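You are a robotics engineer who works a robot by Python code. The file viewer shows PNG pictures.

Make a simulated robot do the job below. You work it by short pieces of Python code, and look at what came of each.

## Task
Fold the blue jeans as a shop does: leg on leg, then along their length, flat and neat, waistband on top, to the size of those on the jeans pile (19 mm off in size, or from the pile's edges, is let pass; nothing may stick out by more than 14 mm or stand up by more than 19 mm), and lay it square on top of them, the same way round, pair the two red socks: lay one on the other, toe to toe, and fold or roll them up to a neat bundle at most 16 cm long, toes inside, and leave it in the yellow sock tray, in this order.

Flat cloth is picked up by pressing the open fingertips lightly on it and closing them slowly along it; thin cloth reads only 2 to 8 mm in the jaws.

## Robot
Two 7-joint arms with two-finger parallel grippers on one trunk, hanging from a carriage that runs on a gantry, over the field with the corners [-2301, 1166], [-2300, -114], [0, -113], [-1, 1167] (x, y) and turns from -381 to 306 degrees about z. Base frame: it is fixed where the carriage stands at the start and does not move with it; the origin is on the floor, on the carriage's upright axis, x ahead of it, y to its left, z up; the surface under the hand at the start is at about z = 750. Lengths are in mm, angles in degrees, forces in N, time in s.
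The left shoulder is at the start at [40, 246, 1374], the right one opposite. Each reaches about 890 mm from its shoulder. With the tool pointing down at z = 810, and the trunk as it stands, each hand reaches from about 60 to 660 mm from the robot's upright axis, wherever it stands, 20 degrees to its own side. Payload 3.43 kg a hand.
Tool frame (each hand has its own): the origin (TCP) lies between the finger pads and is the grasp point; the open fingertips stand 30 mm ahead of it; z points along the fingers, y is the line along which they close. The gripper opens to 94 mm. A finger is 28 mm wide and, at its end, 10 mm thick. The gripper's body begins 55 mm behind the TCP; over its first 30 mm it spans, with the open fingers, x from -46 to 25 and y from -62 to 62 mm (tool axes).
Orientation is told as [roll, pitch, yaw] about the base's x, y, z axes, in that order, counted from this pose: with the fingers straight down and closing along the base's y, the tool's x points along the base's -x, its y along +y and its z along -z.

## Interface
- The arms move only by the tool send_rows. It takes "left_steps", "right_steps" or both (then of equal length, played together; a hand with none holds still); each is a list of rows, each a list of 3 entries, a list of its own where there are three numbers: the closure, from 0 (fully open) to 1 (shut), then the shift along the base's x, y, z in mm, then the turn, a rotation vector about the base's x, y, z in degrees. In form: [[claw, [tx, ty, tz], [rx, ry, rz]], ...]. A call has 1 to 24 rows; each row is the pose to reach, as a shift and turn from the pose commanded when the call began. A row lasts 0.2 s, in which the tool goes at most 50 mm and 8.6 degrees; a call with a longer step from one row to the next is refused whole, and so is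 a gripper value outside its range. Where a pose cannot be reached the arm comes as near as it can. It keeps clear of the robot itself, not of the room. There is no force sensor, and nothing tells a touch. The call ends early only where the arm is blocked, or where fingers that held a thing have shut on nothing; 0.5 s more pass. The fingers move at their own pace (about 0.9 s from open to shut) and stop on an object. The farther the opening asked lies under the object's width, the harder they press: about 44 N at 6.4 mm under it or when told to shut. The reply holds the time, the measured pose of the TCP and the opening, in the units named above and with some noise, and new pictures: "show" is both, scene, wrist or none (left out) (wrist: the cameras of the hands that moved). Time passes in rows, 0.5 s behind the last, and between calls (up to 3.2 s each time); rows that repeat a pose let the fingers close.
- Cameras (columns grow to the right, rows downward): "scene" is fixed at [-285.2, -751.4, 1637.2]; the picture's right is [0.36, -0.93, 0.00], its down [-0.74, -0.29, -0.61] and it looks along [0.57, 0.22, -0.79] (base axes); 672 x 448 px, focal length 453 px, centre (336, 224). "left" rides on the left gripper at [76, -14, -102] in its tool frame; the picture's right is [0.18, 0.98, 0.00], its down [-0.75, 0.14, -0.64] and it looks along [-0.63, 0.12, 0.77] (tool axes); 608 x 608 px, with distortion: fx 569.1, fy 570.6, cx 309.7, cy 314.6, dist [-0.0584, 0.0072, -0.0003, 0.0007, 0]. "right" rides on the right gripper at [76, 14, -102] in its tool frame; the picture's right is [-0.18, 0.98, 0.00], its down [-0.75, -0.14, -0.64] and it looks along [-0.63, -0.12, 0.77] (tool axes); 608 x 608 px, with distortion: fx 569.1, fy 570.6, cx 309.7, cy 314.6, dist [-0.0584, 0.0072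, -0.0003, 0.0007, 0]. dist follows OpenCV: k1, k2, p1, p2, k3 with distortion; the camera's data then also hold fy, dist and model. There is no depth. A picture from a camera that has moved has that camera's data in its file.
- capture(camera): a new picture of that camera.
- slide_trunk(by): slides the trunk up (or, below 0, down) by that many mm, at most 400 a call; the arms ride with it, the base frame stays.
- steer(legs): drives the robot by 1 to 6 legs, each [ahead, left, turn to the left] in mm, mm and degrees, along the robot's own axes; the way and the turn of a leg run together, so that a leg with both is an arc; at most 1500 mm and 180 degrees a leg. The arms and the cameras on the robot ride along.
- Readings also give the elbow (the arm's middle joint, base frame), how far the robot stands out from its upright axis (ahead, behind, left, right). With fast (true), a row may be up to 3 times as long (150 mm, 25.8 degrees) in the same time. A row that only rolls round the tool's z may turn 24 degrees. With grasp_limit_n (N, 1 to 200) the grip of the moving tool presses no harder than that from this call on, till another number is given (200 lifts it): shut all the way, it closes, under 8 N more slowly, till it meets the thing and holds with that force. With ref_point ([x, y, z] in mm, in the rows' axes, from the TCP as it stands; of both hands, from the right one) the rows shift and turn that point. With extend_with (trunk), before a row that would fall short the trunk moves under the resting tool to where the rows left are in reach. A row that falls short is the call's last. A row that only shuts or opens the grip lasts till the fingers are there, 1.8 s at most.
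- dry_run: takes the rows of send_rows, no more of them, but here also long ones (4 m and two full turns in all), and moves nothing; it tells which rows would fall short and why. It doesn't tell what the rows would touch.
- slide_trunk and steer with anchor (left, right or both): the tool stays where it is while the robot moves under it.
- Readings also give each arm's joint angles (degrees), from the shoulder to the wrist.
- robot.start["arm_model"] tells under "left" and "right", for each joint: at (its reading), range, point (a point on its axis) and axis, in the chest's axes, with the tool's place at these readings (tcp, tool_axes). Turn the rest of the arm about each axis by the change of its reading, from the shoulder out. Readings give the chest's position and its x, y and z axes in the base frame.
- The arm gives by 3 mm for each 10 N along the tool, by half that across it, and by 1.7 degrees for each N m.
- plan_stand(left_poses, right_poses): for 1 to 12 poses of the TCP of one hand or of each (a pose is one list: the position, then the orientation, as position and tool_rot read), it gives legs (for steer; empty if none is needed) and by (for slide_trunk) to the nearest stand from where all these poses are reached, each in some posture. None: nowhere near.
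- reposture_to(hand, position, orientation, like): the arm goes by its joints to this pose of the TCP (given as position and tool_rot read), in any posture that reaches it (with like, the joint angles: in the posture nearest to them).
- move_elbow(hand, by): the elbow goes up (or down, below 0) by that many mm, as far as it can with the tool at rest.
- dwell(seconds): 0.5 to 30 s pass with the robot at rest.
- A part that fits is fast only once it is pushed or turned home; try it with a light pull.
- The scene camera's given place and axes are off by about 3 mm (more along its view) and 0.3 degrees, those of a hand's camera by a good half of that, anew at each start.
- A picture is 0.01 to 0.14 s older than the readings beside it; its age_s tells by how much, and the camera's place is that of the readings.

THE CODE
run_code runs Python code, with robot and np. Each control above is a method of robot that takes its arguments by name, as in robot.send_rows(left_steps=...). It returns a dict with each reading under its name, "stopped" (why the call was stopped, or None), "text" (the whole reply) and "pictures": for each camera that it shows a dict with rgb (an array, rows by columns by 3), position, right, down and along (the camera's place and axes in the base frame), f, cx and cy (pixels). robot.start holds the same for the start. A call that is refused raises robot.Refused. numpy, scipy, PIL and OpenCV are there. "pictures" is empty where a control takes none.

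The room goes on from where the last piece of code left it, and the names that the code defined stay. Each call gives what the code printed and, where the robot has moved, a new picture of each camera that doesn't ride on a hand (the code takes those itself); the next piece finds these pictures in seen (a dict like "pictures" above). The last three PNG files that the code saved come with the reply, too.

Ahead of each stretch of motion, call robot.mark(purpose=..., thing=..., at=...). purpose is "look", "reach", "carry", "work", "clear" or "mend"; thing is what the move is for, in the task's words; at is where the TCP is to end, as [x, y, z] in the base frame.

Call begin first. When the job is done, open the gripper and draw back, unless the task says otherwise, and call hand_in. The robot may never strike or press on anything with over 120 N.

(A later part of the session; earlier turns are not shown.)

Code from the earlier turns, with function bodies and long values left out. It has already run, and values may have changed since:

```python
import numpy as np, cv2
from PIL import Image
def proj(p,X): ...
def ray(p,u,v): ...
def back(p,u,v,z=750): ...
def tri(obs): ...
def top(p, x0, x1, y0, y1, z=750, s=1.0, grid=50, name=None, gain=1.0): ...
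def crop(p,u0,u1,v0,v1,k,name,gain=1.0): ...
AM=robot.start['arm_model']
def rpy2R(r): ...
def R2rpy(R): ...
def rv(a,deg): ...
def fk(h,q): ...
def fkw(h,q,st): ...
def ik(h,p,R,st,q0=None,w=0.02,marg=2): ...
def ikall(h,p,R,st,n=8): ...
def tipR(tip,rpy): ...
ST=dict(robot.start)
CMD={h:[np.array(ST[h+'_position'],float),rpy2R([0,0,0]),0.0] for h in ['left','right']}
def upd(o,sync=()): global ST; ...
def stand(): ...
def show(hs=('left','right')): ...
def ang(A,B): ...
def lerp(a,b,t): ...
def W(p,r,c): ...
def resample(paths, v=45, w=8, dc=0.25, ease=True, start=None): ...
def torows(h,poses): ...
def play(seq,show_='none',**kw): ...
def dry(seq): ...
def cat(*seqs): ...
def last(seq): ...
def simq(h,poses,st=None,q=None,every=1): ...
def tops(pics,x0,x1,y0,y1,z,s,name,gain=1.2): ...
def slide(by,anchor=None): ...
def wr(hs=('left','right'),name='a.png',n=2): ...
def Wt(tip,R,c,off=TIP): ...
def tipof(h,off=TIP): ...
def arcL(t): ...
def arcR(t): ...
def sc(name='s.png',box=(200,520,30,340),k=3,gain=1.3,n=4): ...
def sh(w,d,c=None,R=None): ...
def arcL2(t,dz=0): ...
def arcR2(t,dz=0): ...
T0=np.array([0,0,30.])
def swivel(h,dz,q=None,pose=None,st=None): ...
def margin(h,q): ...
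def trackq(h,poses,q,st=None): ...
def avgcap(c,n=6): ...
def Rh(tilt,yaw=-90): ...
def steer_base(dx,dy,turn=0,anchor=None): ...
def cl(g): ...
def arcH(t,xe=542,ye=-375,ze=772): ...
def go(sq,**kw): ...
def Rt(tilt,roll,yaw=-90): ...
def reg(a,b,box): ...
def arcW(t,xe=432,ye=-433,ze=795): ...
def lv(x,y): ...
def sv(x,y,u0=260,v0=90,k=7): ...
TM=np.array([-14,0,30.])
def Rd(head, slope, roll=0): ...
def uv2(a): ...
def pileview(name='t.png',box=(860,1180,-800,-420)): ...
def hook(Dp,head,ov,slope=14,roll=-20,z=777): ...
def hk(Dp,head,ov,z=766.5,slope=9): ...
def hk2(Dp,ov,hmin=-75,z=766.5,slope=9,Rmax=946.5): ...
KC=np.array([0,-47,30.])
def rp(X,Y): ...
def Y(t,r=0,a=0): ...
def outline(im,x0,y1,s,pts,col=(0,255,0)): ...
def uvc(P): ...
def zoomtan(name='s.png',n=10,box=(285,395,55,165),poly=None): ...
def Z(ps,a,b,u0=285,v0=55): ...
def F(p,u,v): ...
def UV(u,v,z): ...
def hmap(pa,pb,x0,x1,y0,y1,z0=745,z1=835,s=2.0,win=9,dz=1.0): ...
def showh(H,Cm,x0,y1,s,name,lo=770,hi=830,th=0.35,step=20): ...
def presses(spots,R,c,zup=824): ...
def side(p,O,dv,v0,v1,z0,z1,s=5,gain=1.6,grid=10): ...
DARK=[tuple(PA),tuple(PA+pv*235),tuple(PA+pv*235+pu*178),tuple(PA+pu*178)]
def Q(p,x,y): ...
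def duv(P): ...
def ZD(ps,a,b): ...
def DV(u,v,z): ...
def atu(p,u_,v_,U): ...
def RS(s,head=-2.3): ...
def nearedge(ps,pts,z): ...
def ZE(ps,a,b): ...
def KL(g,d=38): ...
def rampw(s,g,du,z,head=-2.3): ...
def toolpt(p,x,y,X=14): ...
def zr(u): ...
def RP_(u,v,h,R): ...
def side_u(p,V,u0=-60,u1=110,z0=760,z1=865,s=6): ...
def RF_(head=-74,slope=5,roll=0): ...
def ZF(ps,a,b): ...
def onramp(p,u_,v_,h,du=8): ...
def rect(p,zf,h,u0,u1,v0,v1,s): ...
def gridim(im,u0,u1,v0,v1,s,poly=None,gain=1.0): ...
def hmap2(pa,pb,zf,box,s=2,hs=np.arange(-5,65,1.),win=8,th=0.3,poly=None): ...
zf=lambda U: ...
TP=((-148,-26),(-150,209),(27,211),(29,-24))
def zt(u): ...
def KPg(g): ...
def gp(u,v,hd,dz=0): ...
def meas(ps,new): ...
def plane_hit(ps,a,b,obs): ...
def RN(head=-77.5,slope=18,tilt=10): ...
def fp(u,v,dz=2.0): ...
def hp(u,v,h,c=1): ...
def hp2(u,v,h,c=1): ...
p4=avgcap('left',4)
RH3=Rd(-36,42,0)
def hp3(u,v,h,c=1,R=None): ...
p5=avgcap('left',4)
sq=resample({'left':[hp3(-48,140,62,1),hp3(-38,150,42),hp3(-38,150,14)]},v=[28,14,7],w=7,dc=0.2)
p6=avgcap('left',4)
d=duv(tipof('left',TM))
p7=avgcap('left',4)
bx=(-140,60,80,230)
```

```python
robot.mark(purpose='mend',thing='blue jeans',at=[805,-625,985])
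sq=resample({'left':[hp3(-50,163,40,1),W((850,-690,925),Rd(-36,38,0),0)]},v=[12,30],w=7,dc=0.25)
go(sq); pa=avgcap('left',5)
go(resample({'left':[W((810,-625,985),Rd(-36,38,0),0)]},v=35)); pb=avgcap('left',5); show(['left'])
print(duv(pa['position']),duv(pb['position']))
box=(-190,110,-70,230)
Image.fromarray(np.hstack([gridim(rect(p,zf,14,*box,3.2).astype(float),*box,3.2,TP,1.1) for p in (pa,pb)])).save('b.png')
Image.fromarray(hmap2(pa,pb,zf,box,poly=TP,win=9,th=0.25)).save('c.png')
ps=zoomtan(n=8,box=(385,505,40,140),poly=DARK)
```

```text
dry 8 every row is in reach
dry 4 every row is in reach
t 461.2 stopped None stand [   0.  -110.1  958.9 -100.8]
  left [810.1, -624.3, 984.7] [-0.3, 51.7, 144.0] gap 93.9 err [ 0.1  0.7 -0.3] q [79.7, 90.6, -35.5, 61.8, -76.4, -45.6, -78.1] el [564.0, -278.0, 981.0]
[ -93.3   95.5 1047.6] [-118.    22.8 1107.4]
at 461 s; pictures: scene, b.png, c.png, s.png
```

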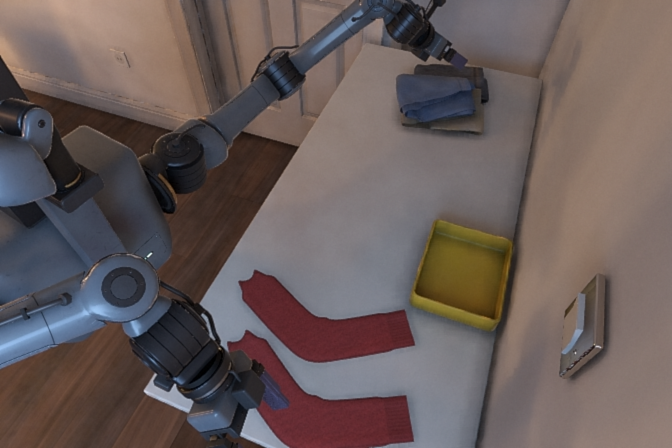

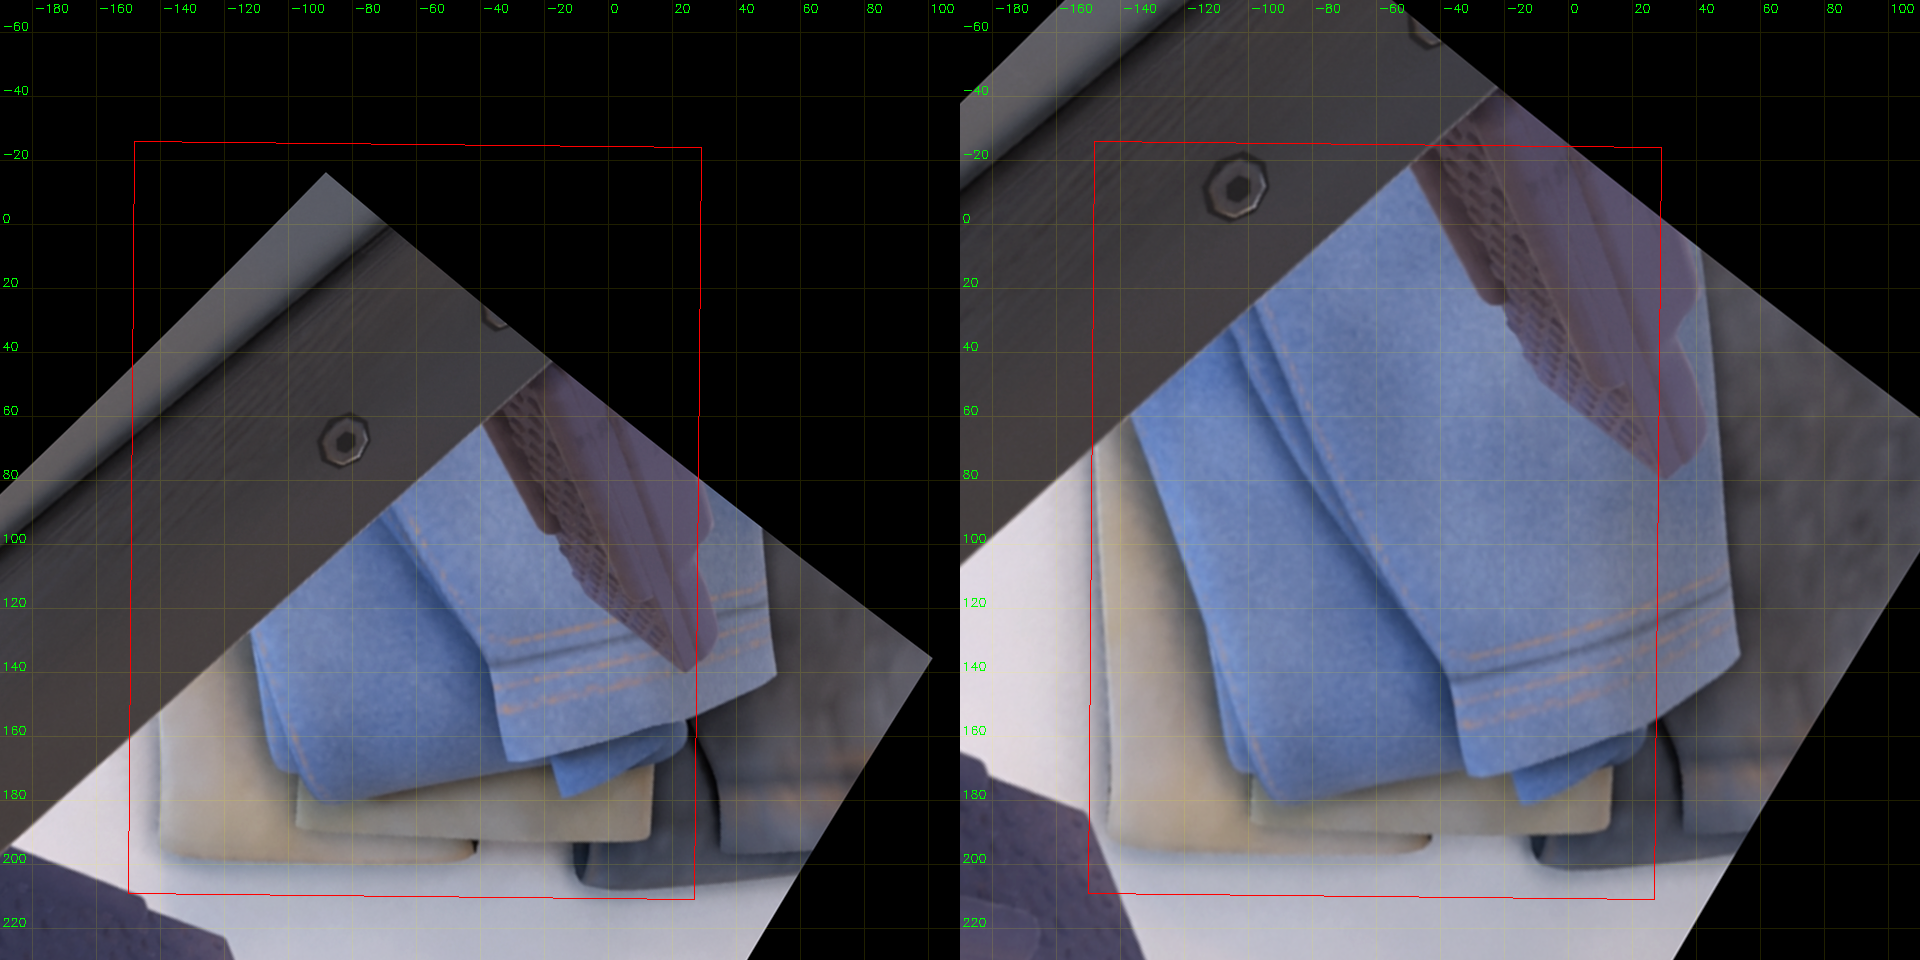

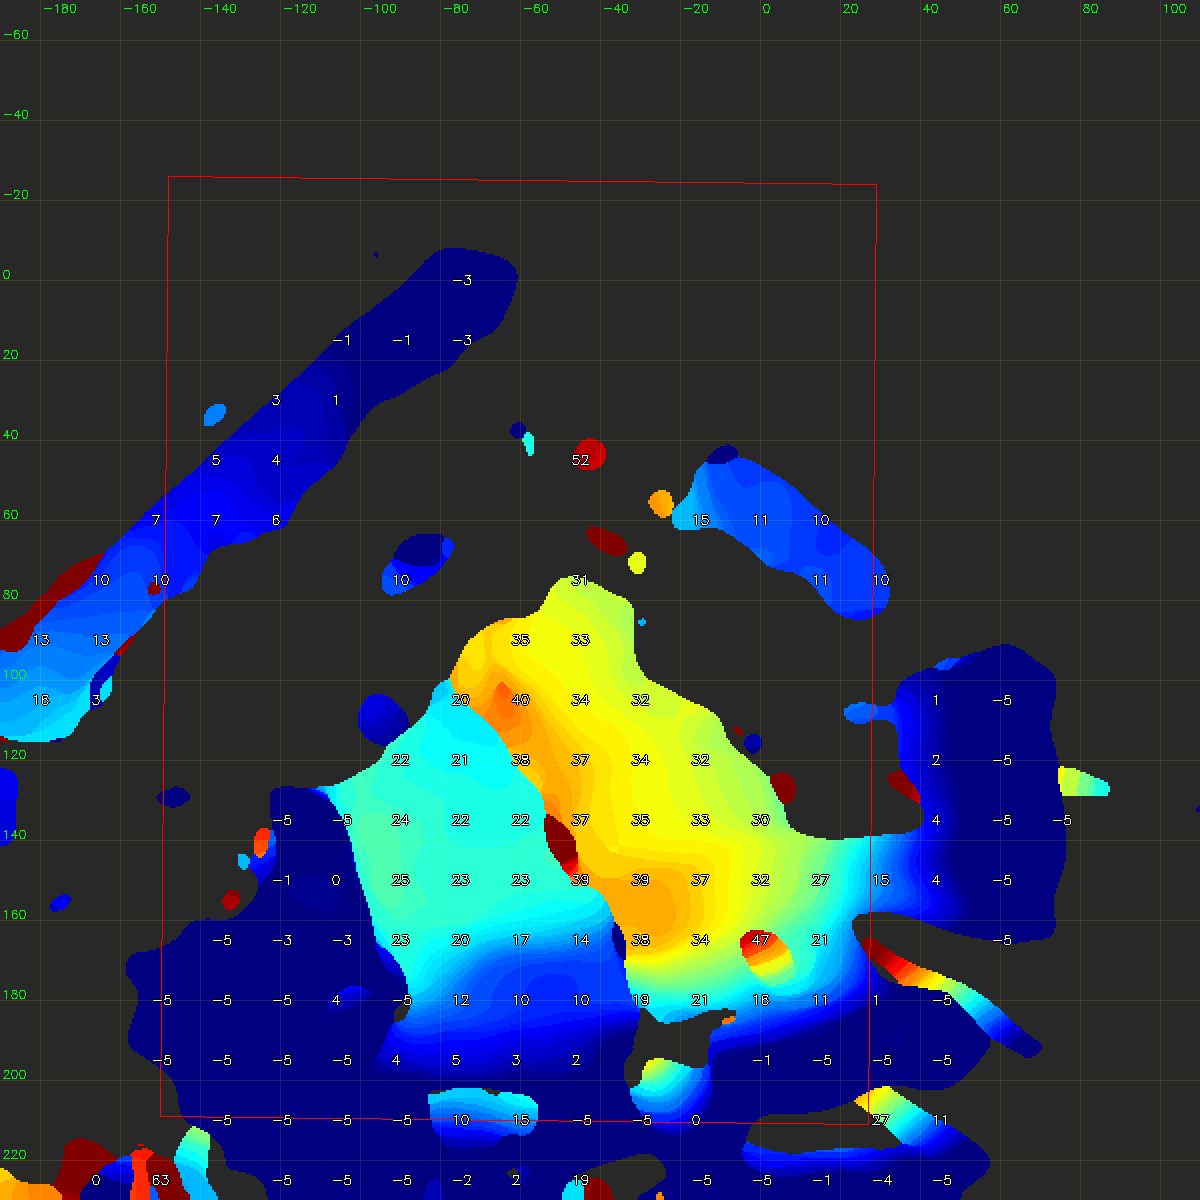

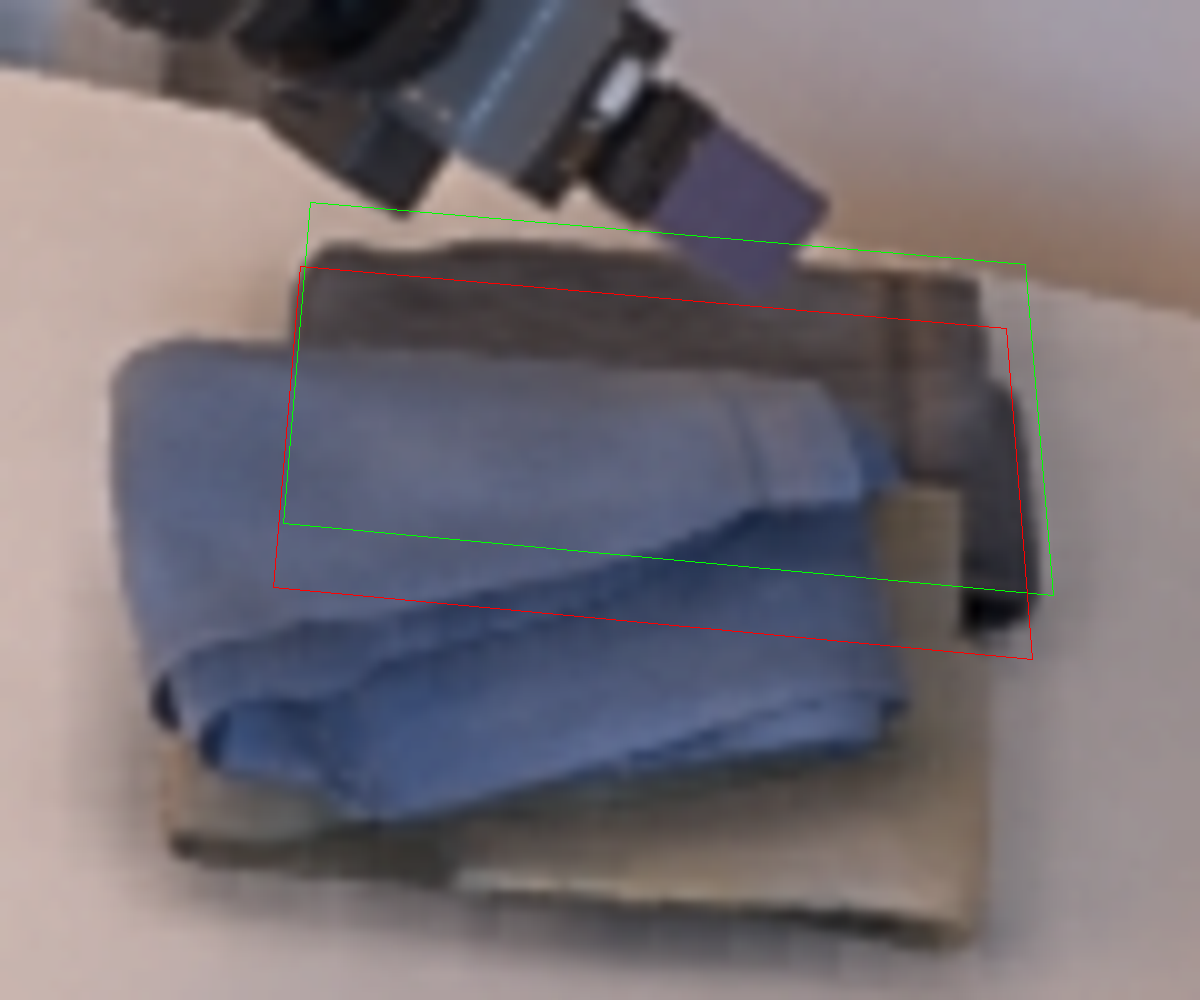

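```python
def CI(g): return np.array([-14,-g/2,30.])   # inner pad's low corner
def CO(g): return np.array([-14,g/2,30.])
st0=stand()
for hd in (-3,3,8,12):
  for sl in (35,45):
    Rp=Rd(hd,sl,14)
    poses=[Wt(DV(-76,155,zt(-76)+40),Rp,0.6,CI(38)),Wt(DV(-76,155,zt(-76)+11),Rp,0.6,CI(38)),Wt(DV(-120,186,zt(-120)+12),Rd(hd-8,sl,14),1,CI(10))]
    out=[]
    for th in (-100.8,-110,-120):
        w,mm,ez,qs=trackq('left',poses,np.array([70,80,-45,55,-75,-50,-45.]),(0,-110,st0[2],th)); out.append((round(w,1),round(mm),round(qs[1][3])))
    P=poses[1];o=duv(P[0]+P[1]@CO(38));print(hd,sl,out,'outer',o,round(o[2]-zt(o[0]),1))
print(ST['right_elbow'],ST['right_joint angles'])
for th in (-110,-120): print(ik('right',CMD['right'][0],CMD['right'][1],(0,-110,st0[2],th),np.array(ST['right_joint angles'])))
```

```text
-3 35 [(np.float64(0.2), 12, 14), (np.float64(0.1), 23, 25), (np.float64(0.0), 24, 26)] outer [-90.9 189.1 791.1] 6.1
-3 45 [(np.float64(12.7), 8, 10), (np.float64(0.3), 8, 10), (np.float64(0.1), 9, 11)] outer [-92.1 188.8 792.1] 7.3
3 35 [(np.float64(10.2), 8, 10), (np.float64(0.1), 11, 13), (np.float64(0.1), 15, 17)] outer [-87.3 190.5 791.1] 5.4
3 45 [(np.float64(25.8), 8, 10), (np.float64(10.3), 8, 10), (np.float64(2.9), 8, 10)] outer [-88.5 190.3 792.1] 6.6
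8 35 [(np.float64(23.9), 8, 10), (np.float64(6.9), 8, 10), (np.float64(0.2), 6, 8)] outer [-84.1 191.3 791.1] 4.9
8 45 [(np.float64(37.2), 8, 10), (np.float64(21.6), 8, 10), (np.float64(13.8), 8, 10)] outer [-85.4 191.2 792.1] 6.1
12 35 [(np.float64(35.1), 8, 10), (np.float64(18.1), 8, 10), (np.float64(8.6), 8, 10)] outer [-81.6 191.8 791.1] 4.4
12 45 [(np.float64(46.6), 8, 10), (np.float64(30.9), 8, 10), (np.float64(22.9), 8, 10)] outer [-82.8 191.8 792.1] 5.6
[-369.0, -274.0, 1228.0] [146.9, 19.4, -114.3, 106.4, -69.8, 15.4, 146.9]
(array([ 144.27499146,   10.32139564, -111.67777181,   98.46672913,
        -65.4047145 ,   16.73730064,  142.8901316 ]), np.float64(0.0015044174492608257), np.float64(0.0004550429455754484), array([-346.10682995, -246.93908809, 1226.94311548]))
(array([ 142.75296974,    0.46803552, -109.3787295 ,   89.79580568,
        -60.85806003,   19.09527024,  138.54408604]), np.float64(0.003365934602845001), np.float64(0.0010469785879132195), array([-316.87974832, -219.74613348, 1222.47373917]))
at 461 s; pictures: none, as the robot has not moved
```

```python
robot.mark(purpose='mend',thing='blue jeans knee fold',at=[842,-735,830])
steer_base(0,0,-15,anchor='both'); show()
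Rp=Rd(3,35,14)
def kp(u,v,h,g,R=None,c=None): return Wt(DV(u,v,zt(u)+h),Rp if R is None else R,cl(g) if c is None else c,CI(max(g,10)))
sq=resample({'left':[W((820,-700,905),Rd(-14,36,7),0.3),kp(-78,152,42,40)]},v=[35,20],w=7)
simq('left',sq['left'],every=3)
go(sq); show(['left'])
p8=avgcap('left',4); print(duv(p8['position']))
bx=(-150,10,100,230)
def marks(im,bx,s,pts,col=(255,0,255)):
    for P in pts: cv2.circle(im,(int((P[0]-bx[0])*s),int((P[1]-bx[2])*s)),4,col,-1)
    return im
pts=[duv(tipof('left',CI(40))),duv(tipof('left',CO(40)))];print(pts)
Image.fromarray(np.hstack([cv2.resize(p8['rgb'],(780,780),interpolation=cv2.INTER_CUBIC),marks(gridim(rect(p8,zf,14,*bx,6).astype(float),*bx,6,TP,1.15),bx,6,pts)])).save('b.png')
```

```text
steer None None
t 463.9 stopped None stand [-2.000e-01 -1.102e+02  9.606e+02 -1.160e+02]
  left [809.4, -626.5, 984.6] [-0.1, 51.8, 143.7] gap 93.9 err [0. 0. 0.] q [84.1, 115.7, -47.3, 65.6, -74.0, -34.6, -77.5] el [541.0, -281.0, 995.0]
  right [-179.3, -600.9, 990.0] [-19.4, -29.4, -68.2] gap 93.9 err [0. 0. 0.] q [142.2, 4.7, -109.3, 93.3, -64.0, 17.1, 139.9] el [-332.0, -233.0, 1223.0]
left 0 [ 811. -637.  973.] 0.0 0.0 [ 84. 114. -50.  65. -72. -37. -75.] [ 540. -291.  994.]
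left 3 [ 821. -701.  904.] 0.0 0.0 [ 77. 100. -56.  51. -63. -51. -68.] [ 521. -375.  986.]
left 6 [ 838. -730.  861.] 0.0 0.0 [ 79.  85. -54.  27. -43. -62. -86.] [ 480. -452.  969.]
left 7 [ 840. -735.  854.] 0.0 0.0 [ 81.  82. -54.  21. -36. -63. -92.] [ 468. -467.  967.]
dry 8 every row is in reach
t 465.9 stopped None stand [-1.000e-01 -1.100e+02  9.607e+02 -1.160e+02]
  left [840.2, -734.6, 853.2] [-19.2, 52.6, 159.3] gap 39.7 err [-0.2  0.5 -0.5] q [76.6, 82.1, -48.7, 22.4, -35.6, -63.7, -93.3] el [471.0, -465.0, 965.0]
[-140.7  169.3  974.7]
[array([-78.1, 151.5, 828.9]), array([-90. , 188.8, 820.9])]
at 466 s; pictures: scene, b.png
```

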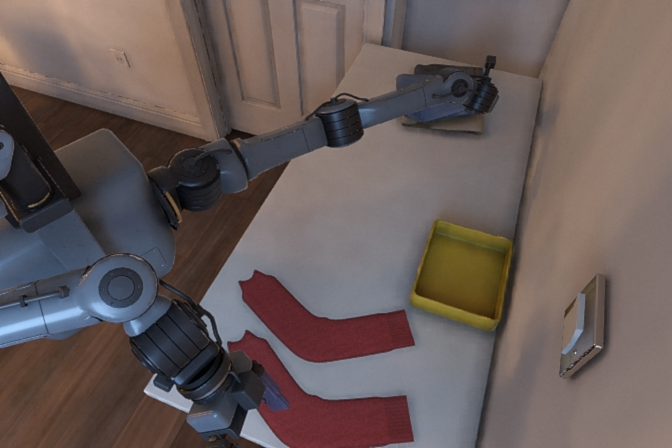

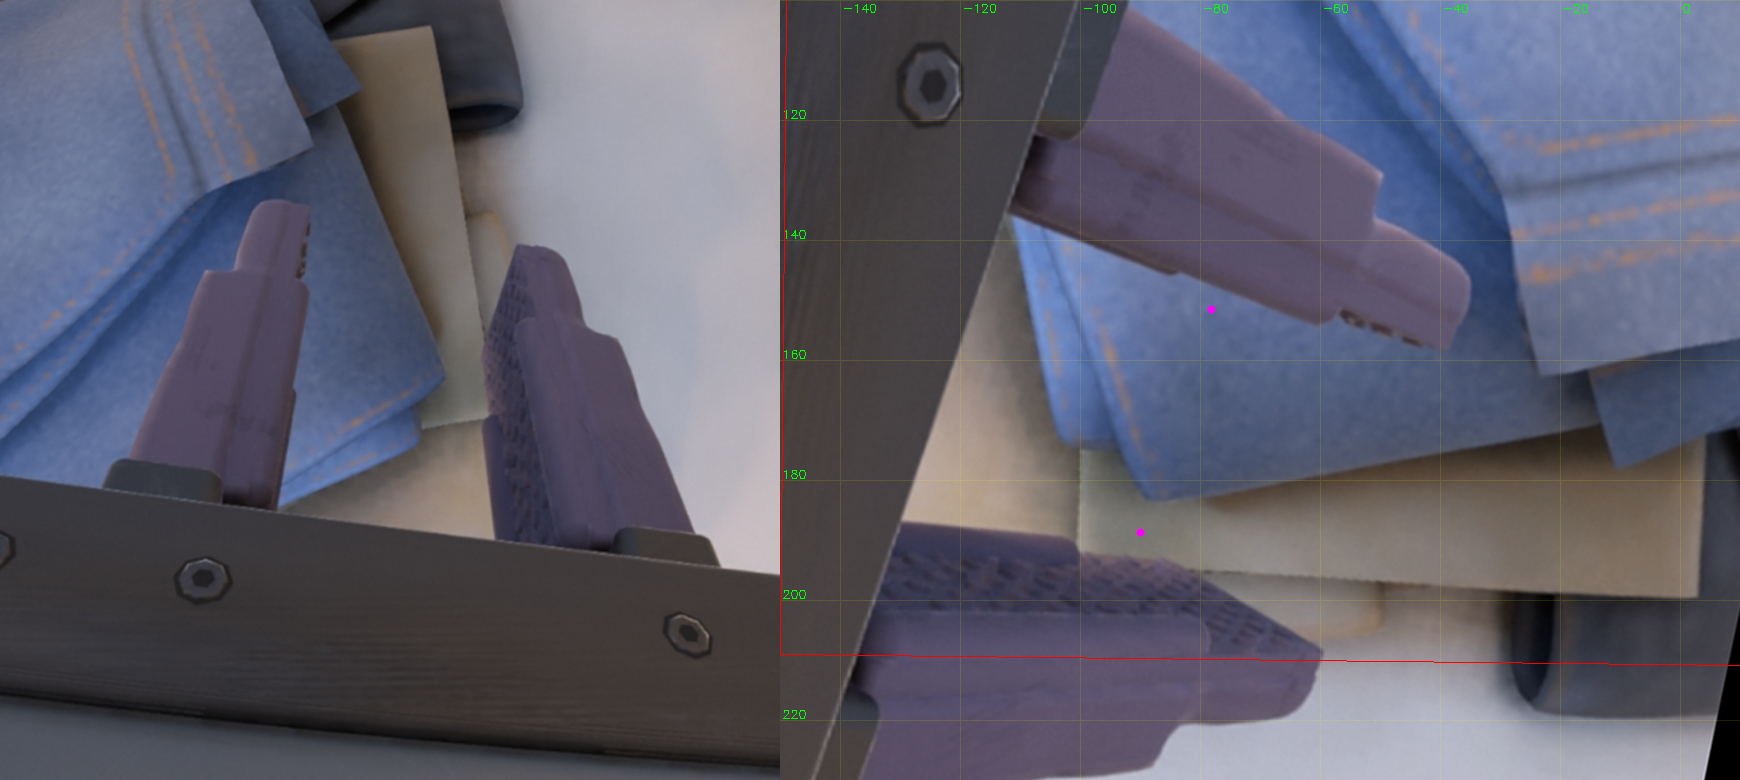

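```python
s1=resample({'left':[kp(-69,150,26,42),kp(-68,150,11,42)]},v=[10,6])
s2=resample({'left':[kp(-68,150,11,26),kp(-68,150.5,11,11)]},v=8,dc=0.07,ease=False,start=last(s1)); s2['left']+=[kp(-68,150.5,11.5,10,c=1.0)]
go(cat(s1,s2),grasp_limit_n=16); show(['left'])
p9=avgcap('left',3)
Image.fromarray(np.hstack([cv2.resize(p9['rgb'],(780,780),interpolation=cv2.INTER_CUBIC),gridim(rect(p9,zf,14,*bx,6).astype(float),*bx,6,TP,1.15)])).save('b.png')
ps=zoomtan(n=4,box=(385,505,40,140),poly=DARK)
```

```text
dry 12 every row is in reach
t 469.9 stopped None stand [ 2.000e-01 -1.102e+02  9.607e+02 -1.160e+02]
  left [852.1, -716.1, 828.2] [-19.3, 52.7, 159.4] gap 5.9 err [0.9 0.7 0.3] q [70.4, 84.0, -49.8, 22.5, -41.1, -58.2, -84.5] el [477.0, -456.0, 960.0]
at 470 s; pictures: scene, b.png, s.png
```

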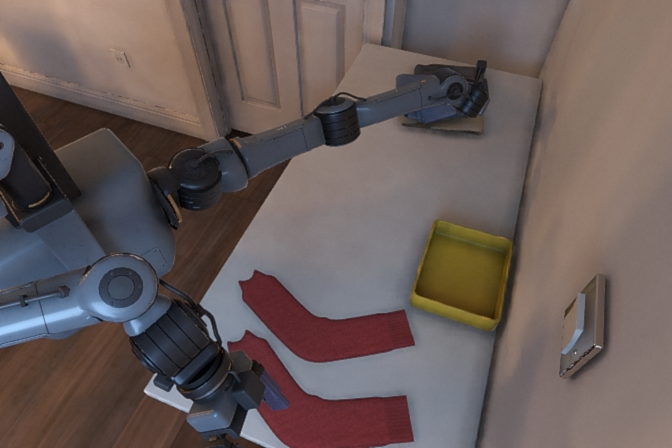

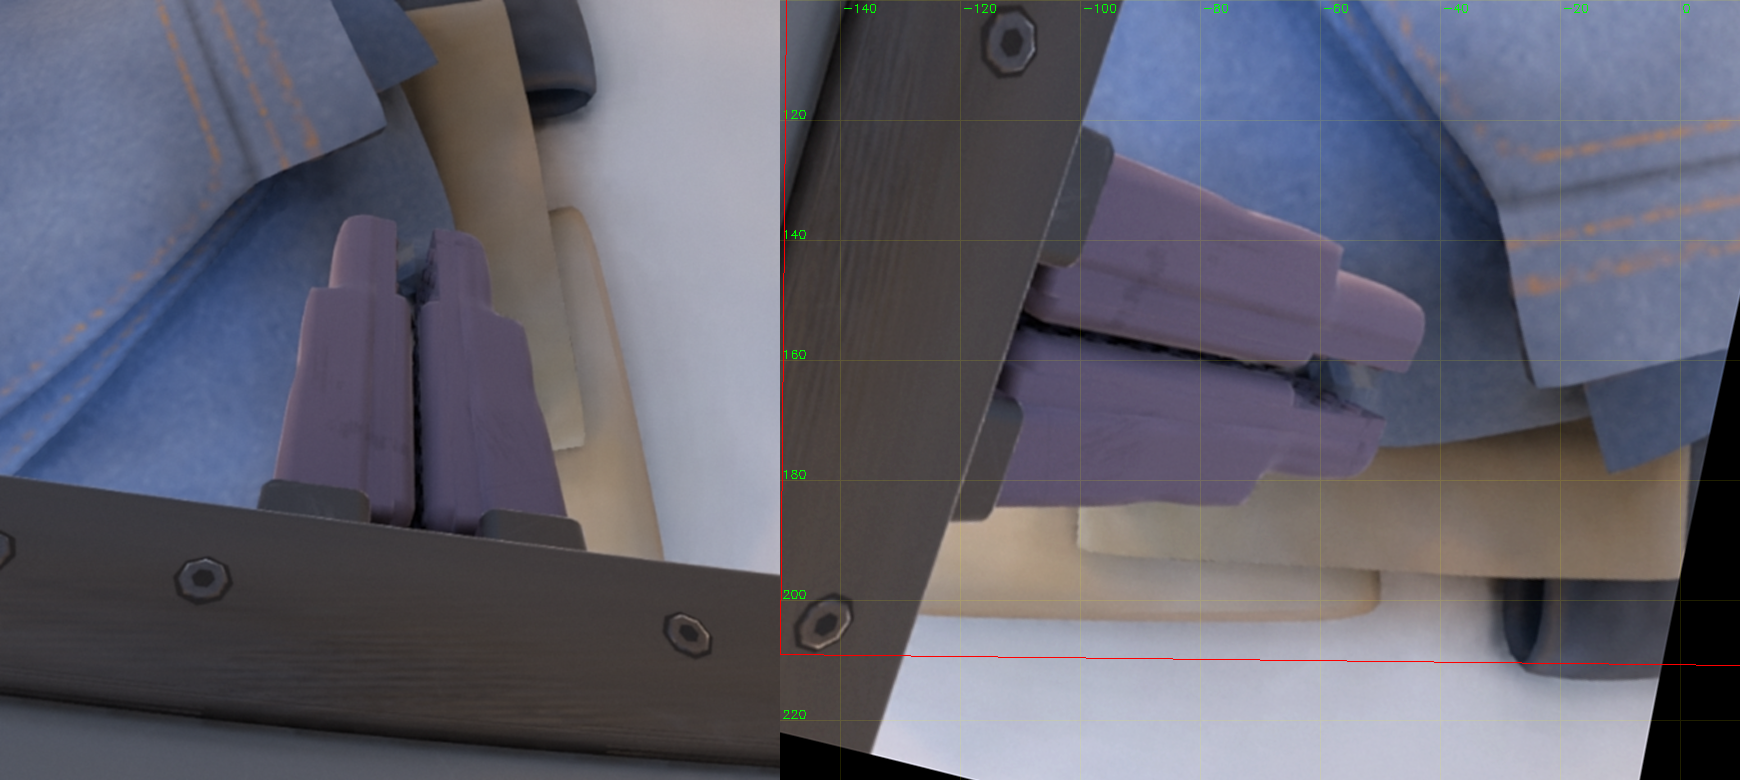

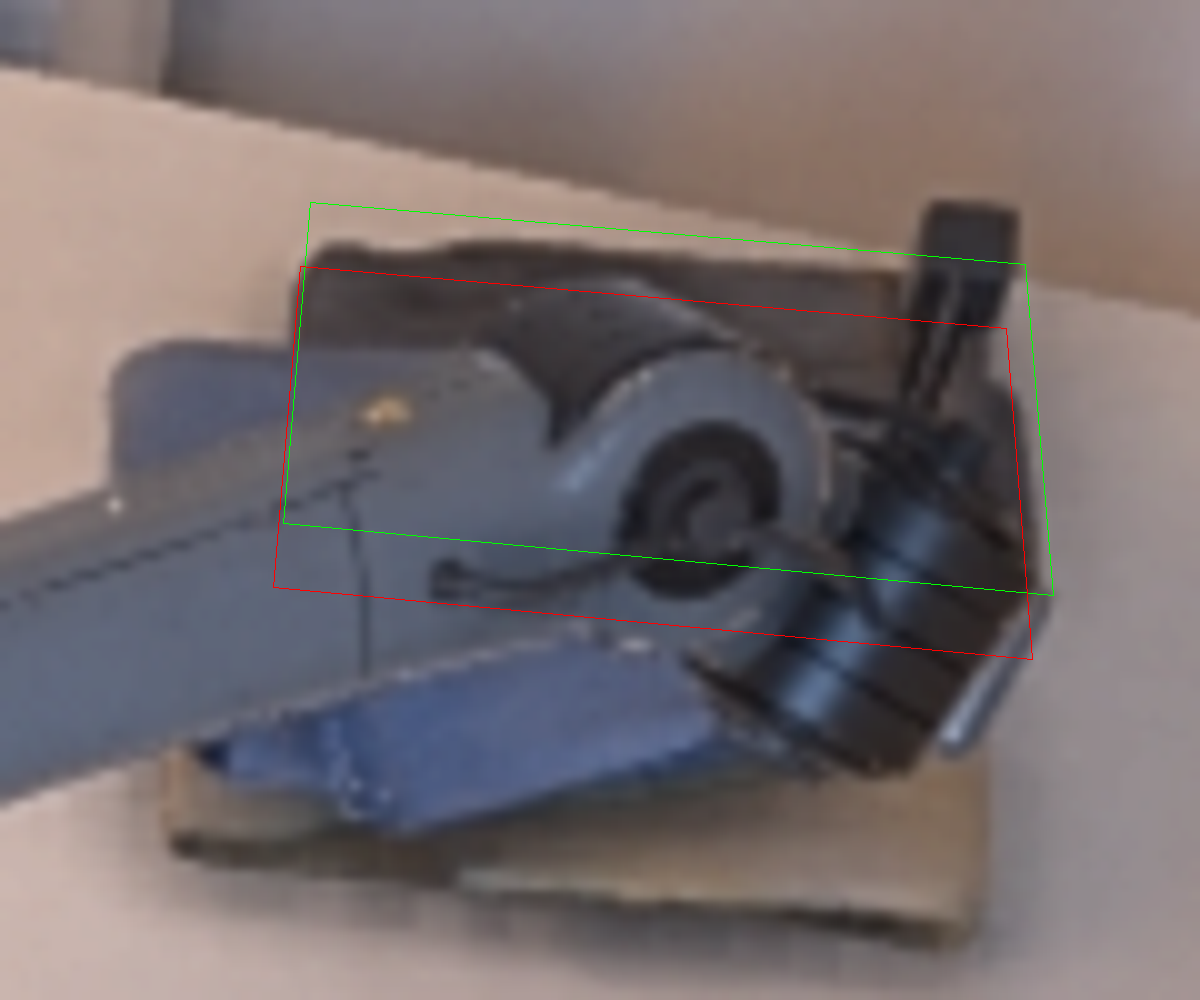

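```python
def kq(u,v,h,hd=3): return Wt(DV(u,v,zt(u)+h),Rd(hd,35,14),1,CI(10))
go(resample({'left':[kq(-74,157,14,2),kq(-86,169,14,0)]},v=5)); show(['left'])
p10=avgcap('left',3)
bx=(-150,30,80,230)
Image.fromarray(np.hstack([cv2.resize(p10['rgb'],(900,900),interpolation=cv2.INTER_CUBIC),gridim(rect(p10,zf,14,*bx,6).astype(float),*bx,6,TP,1.15)])).save('b.png')
ps=zoomtan(n=4,box=(385,505,40,140),poly=DARK)
```

```text
dry 7 every row is in reach
t 471.6 stopped None stand [ 1.000e-01 -1.097e+02  9.607e+02 -1.160e+02]
  left [837.7, -736.6, 827.1] [-19.4, 52.4, 156.6] gap 6.2 err [ 0.6  1.2 -0.1] q [70.7, 82.8, -49.4, 23.6, -40.7, -58.1, -85.7] el [473.0, -462.0, 958.0]
at 472 s; pictures: scene, b.png, s.png
```

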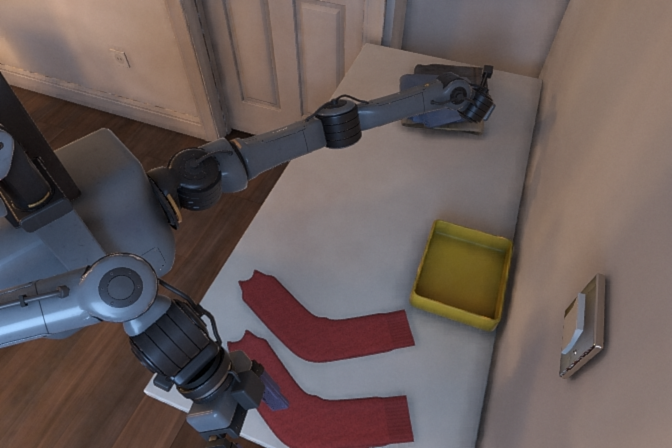

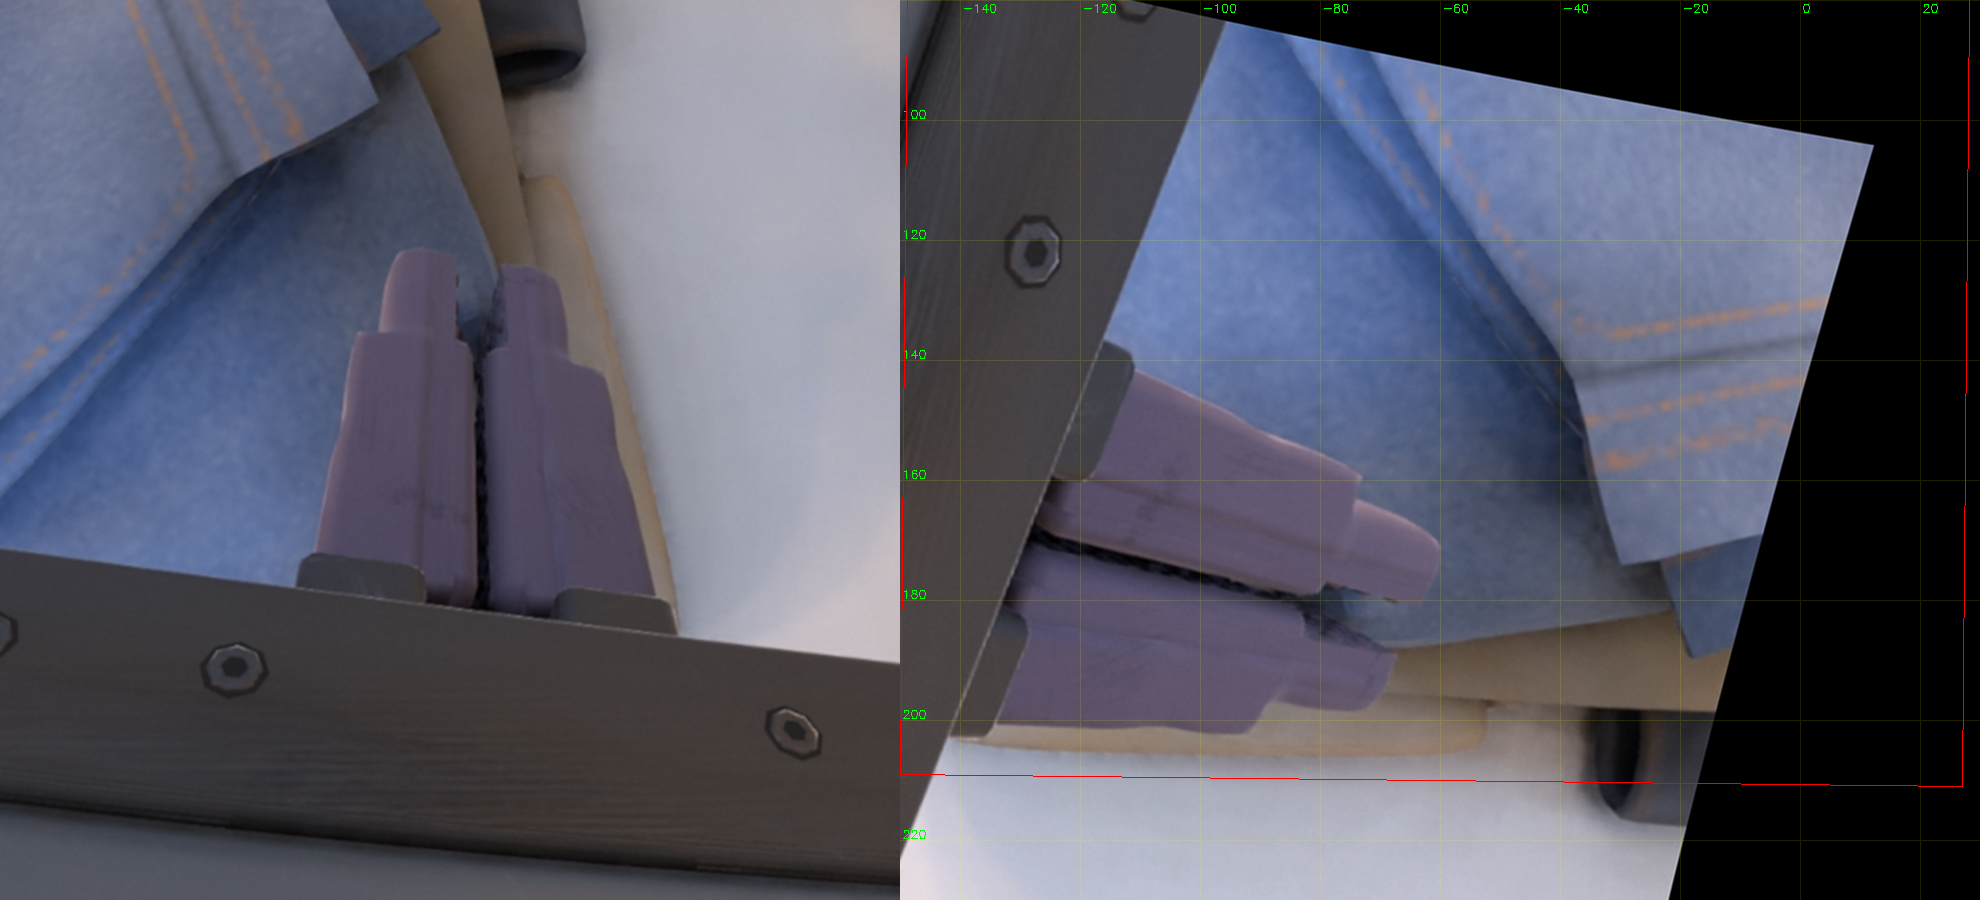

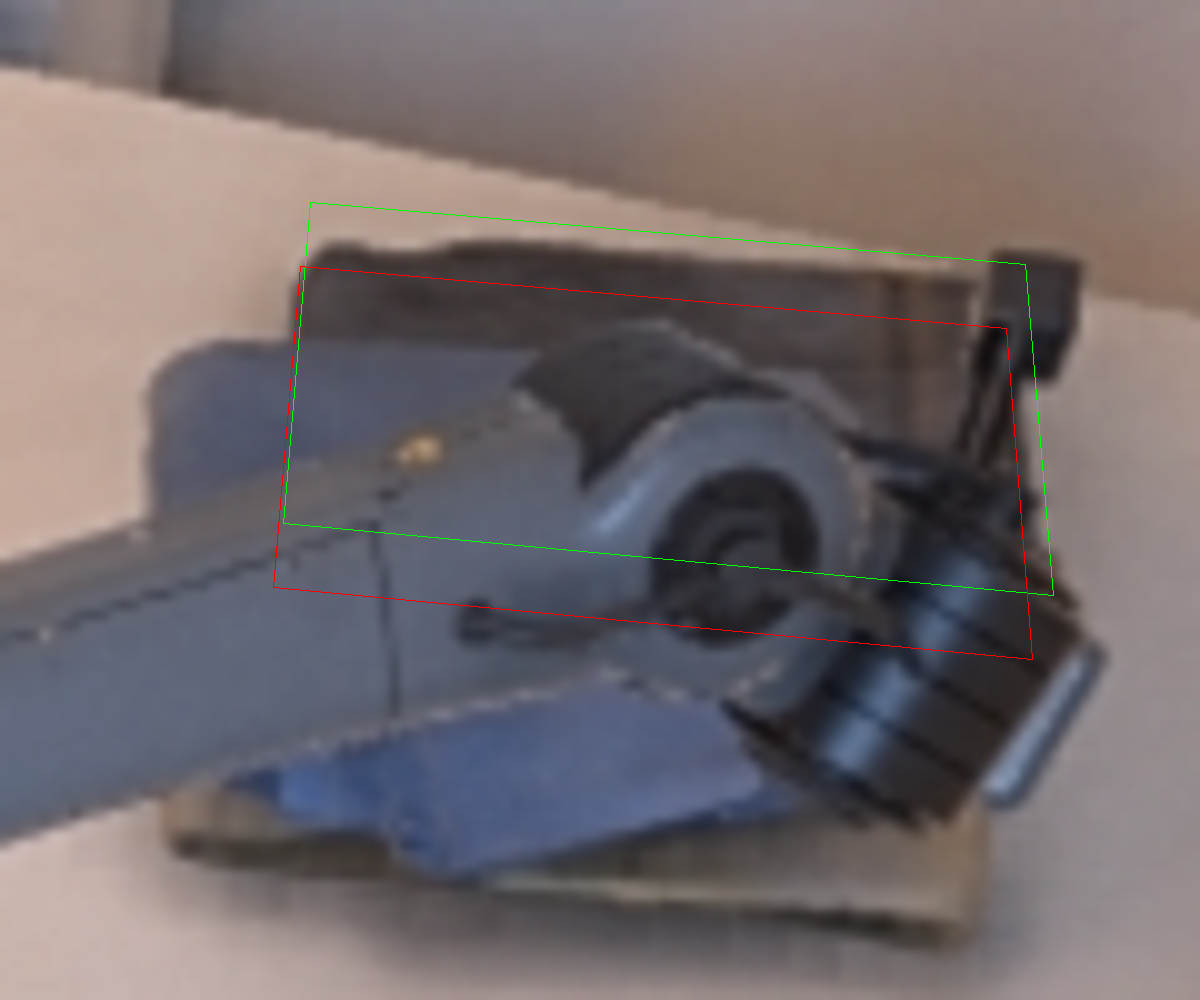

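```python
print(AM['left']['range'])
RPu=Rd(12,8,-90)
s1=resample({'left':[kp(-86,169,14,26,Rd(0,35,14)),kp(-88,169,24,44,Rd(0,35,14)),kp(-100,160,60,60,Rd(-4,33,8))]},v=[8,8,20],dc=0.1)
wps=[W(DV(-185,115,885),Rd(-10,22,-45),0),Wt(DV(-195,92,800),Rd(6,12,-90),0,KC),Wt(DV(-170,92,768),RPu,0,KC)]
s2=resample({'left':wps},v=[30,30,14],w=7.5,start=last(s1))
nx=resample({'left':[Wt(DV(-90,92,768),RPu,0,KC),Wt(DV(-62,92,790),RPu,0,KC),Wt(DV(-4,92,773),Rd(12,7,-90),0,KC),Wt(DV(-4,92,810),Rd(12,0,-90),1,T0)]},start=last(s2))
simq('left',cat(s1,s2,nx)['left'],every=3); dry(cat(s1,s2,nx))
```

```text
[[-66.0, 170.0], [-23.0, 147.0], [-147.0, 147.0], [2.0, 144.0], [-84.0, 84.0], [-115.0, 115.0], [-172.0, 172.0]]
left 0 [ 837. -739.  827.] 0.0 0.0 [ 70.  83. -50.  24. -41. -58. -86.] [ 473. -462.  958.]
left 3 [ 835. -748.  828.] 0.0 0.0 [ 73.  81. -49.  21. -36. -59. -91.] [ 466. -471.  957.]
left 6 [ 821. -754.  859.] 0.0 0.0 [ 72.  85. -49.  31. -43. -61. -81.] [ 480. -453.  963.]
left 9 [ 802. -742.  872.] 0.0 0.0 [ 68.  92. -53.  45. -56. -59. -51.] [ 500. -421.  973.]
left 12 [ 771. -718.  879.] 0.0 0.0 [ 70. 100. -62.  64. -66. -58. -11.] [ 520. -378.  986.]
left 15 [ 744. -697.  883.] 0.0 0.0 [ 75. 104. -69.  76. -73. -65.  22.] [ 527. -357.  986.]
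left 18 [ 729. -689.  869.] 0.1 0.0 [ 118.  101. -103.   74.  -82.  -83.   46.] [ 521. -376.  937.]
left 21 [ 715. -682.  855.] 0.0 0.0 [ 152.  109. -127.   77.  -68. -102.   47.] [ 510. -375.  874.]
left 24 [ 730. -678.  825.] 0.0 0.0 [ 152.  107. -137.   70.  -58. -103.   52.] [ 508. -384.  881.]
left 27 [ 798. -663.  819.] 0.0 0.0 [ 129.  100. -128.   58.  -53.  -87.   55.] [ 513. -390.  926.]
left 30 [ 894. -642.  821.] 0.0 0.0 [  97.   89. -120.   32.  -43.  -60.   57.] [ 492. -434.  949.]
left 33 [ 889. -643.  812.] 0.0 0.0 [  81.   83. -116.   26.  -46.  -56.   68.] [ 476. -457.  937.]
left 34 [ 889. -643.  810.] 0.0 0.0 [  78.   83. -115.   26.  -47.  -56.   70.] [ 473. -460.  933.]
dry 35 every row is in reach
at 472 s; pictures: scene
```

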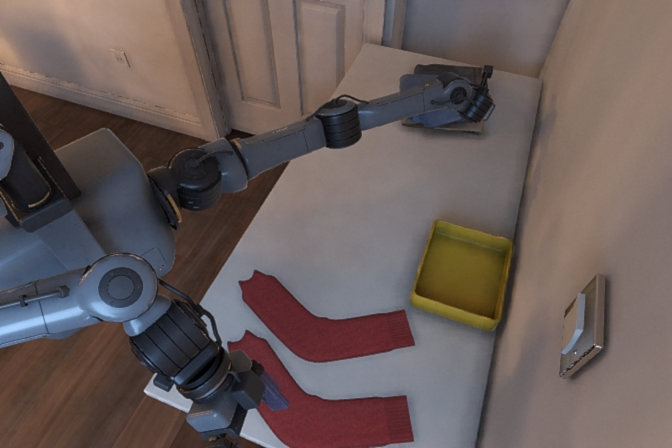

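```python
robot.mark(purpose='clear',thing='blue jeans',at=[770,-690,930])
s2=resample({'left':[W(DV(-150,105,935),Rd(-18,28,0),0)]},v=30,w=7.5,start=last(s1))
go(cat(s1,s2),grasp_limit_n=200); show(['left'])
pa=avgcap('left',5); print(duv(pa['position']))
box=(-190,110,-70,230)
Image.fromarray(np.hstack([cv2.resize(pa['rgb'],(960,960),interpolation=cv2.INTER_CUBIC),gridim(rect(pa,zf,14,*box,3.2).astype(float),*box,3.2,TP,1.1)])).save('b.png')
ps=zoomtan(n=8,box=(385,505,40,140),poly=DARK)
```

```text
dry 13 every row is in reach
t 474.9 stopped None stand [-1.000e-01 -1.101e+02  9.607e+02 -1.160e+02]
  left [778.3, -680.8, 934.9] [-0.4, 62.1, 161.8] gap 93.6 err [ 0.   0.2 -0.1] q [74.7, 110.9, -59.6, 74.2, -66.8, -51.1, -46.9] el [535.0, -318.0, 1001.0]
[-189.9   65.3 1049.5]
at 475 s; pictures: scene, b.png, s.png
```

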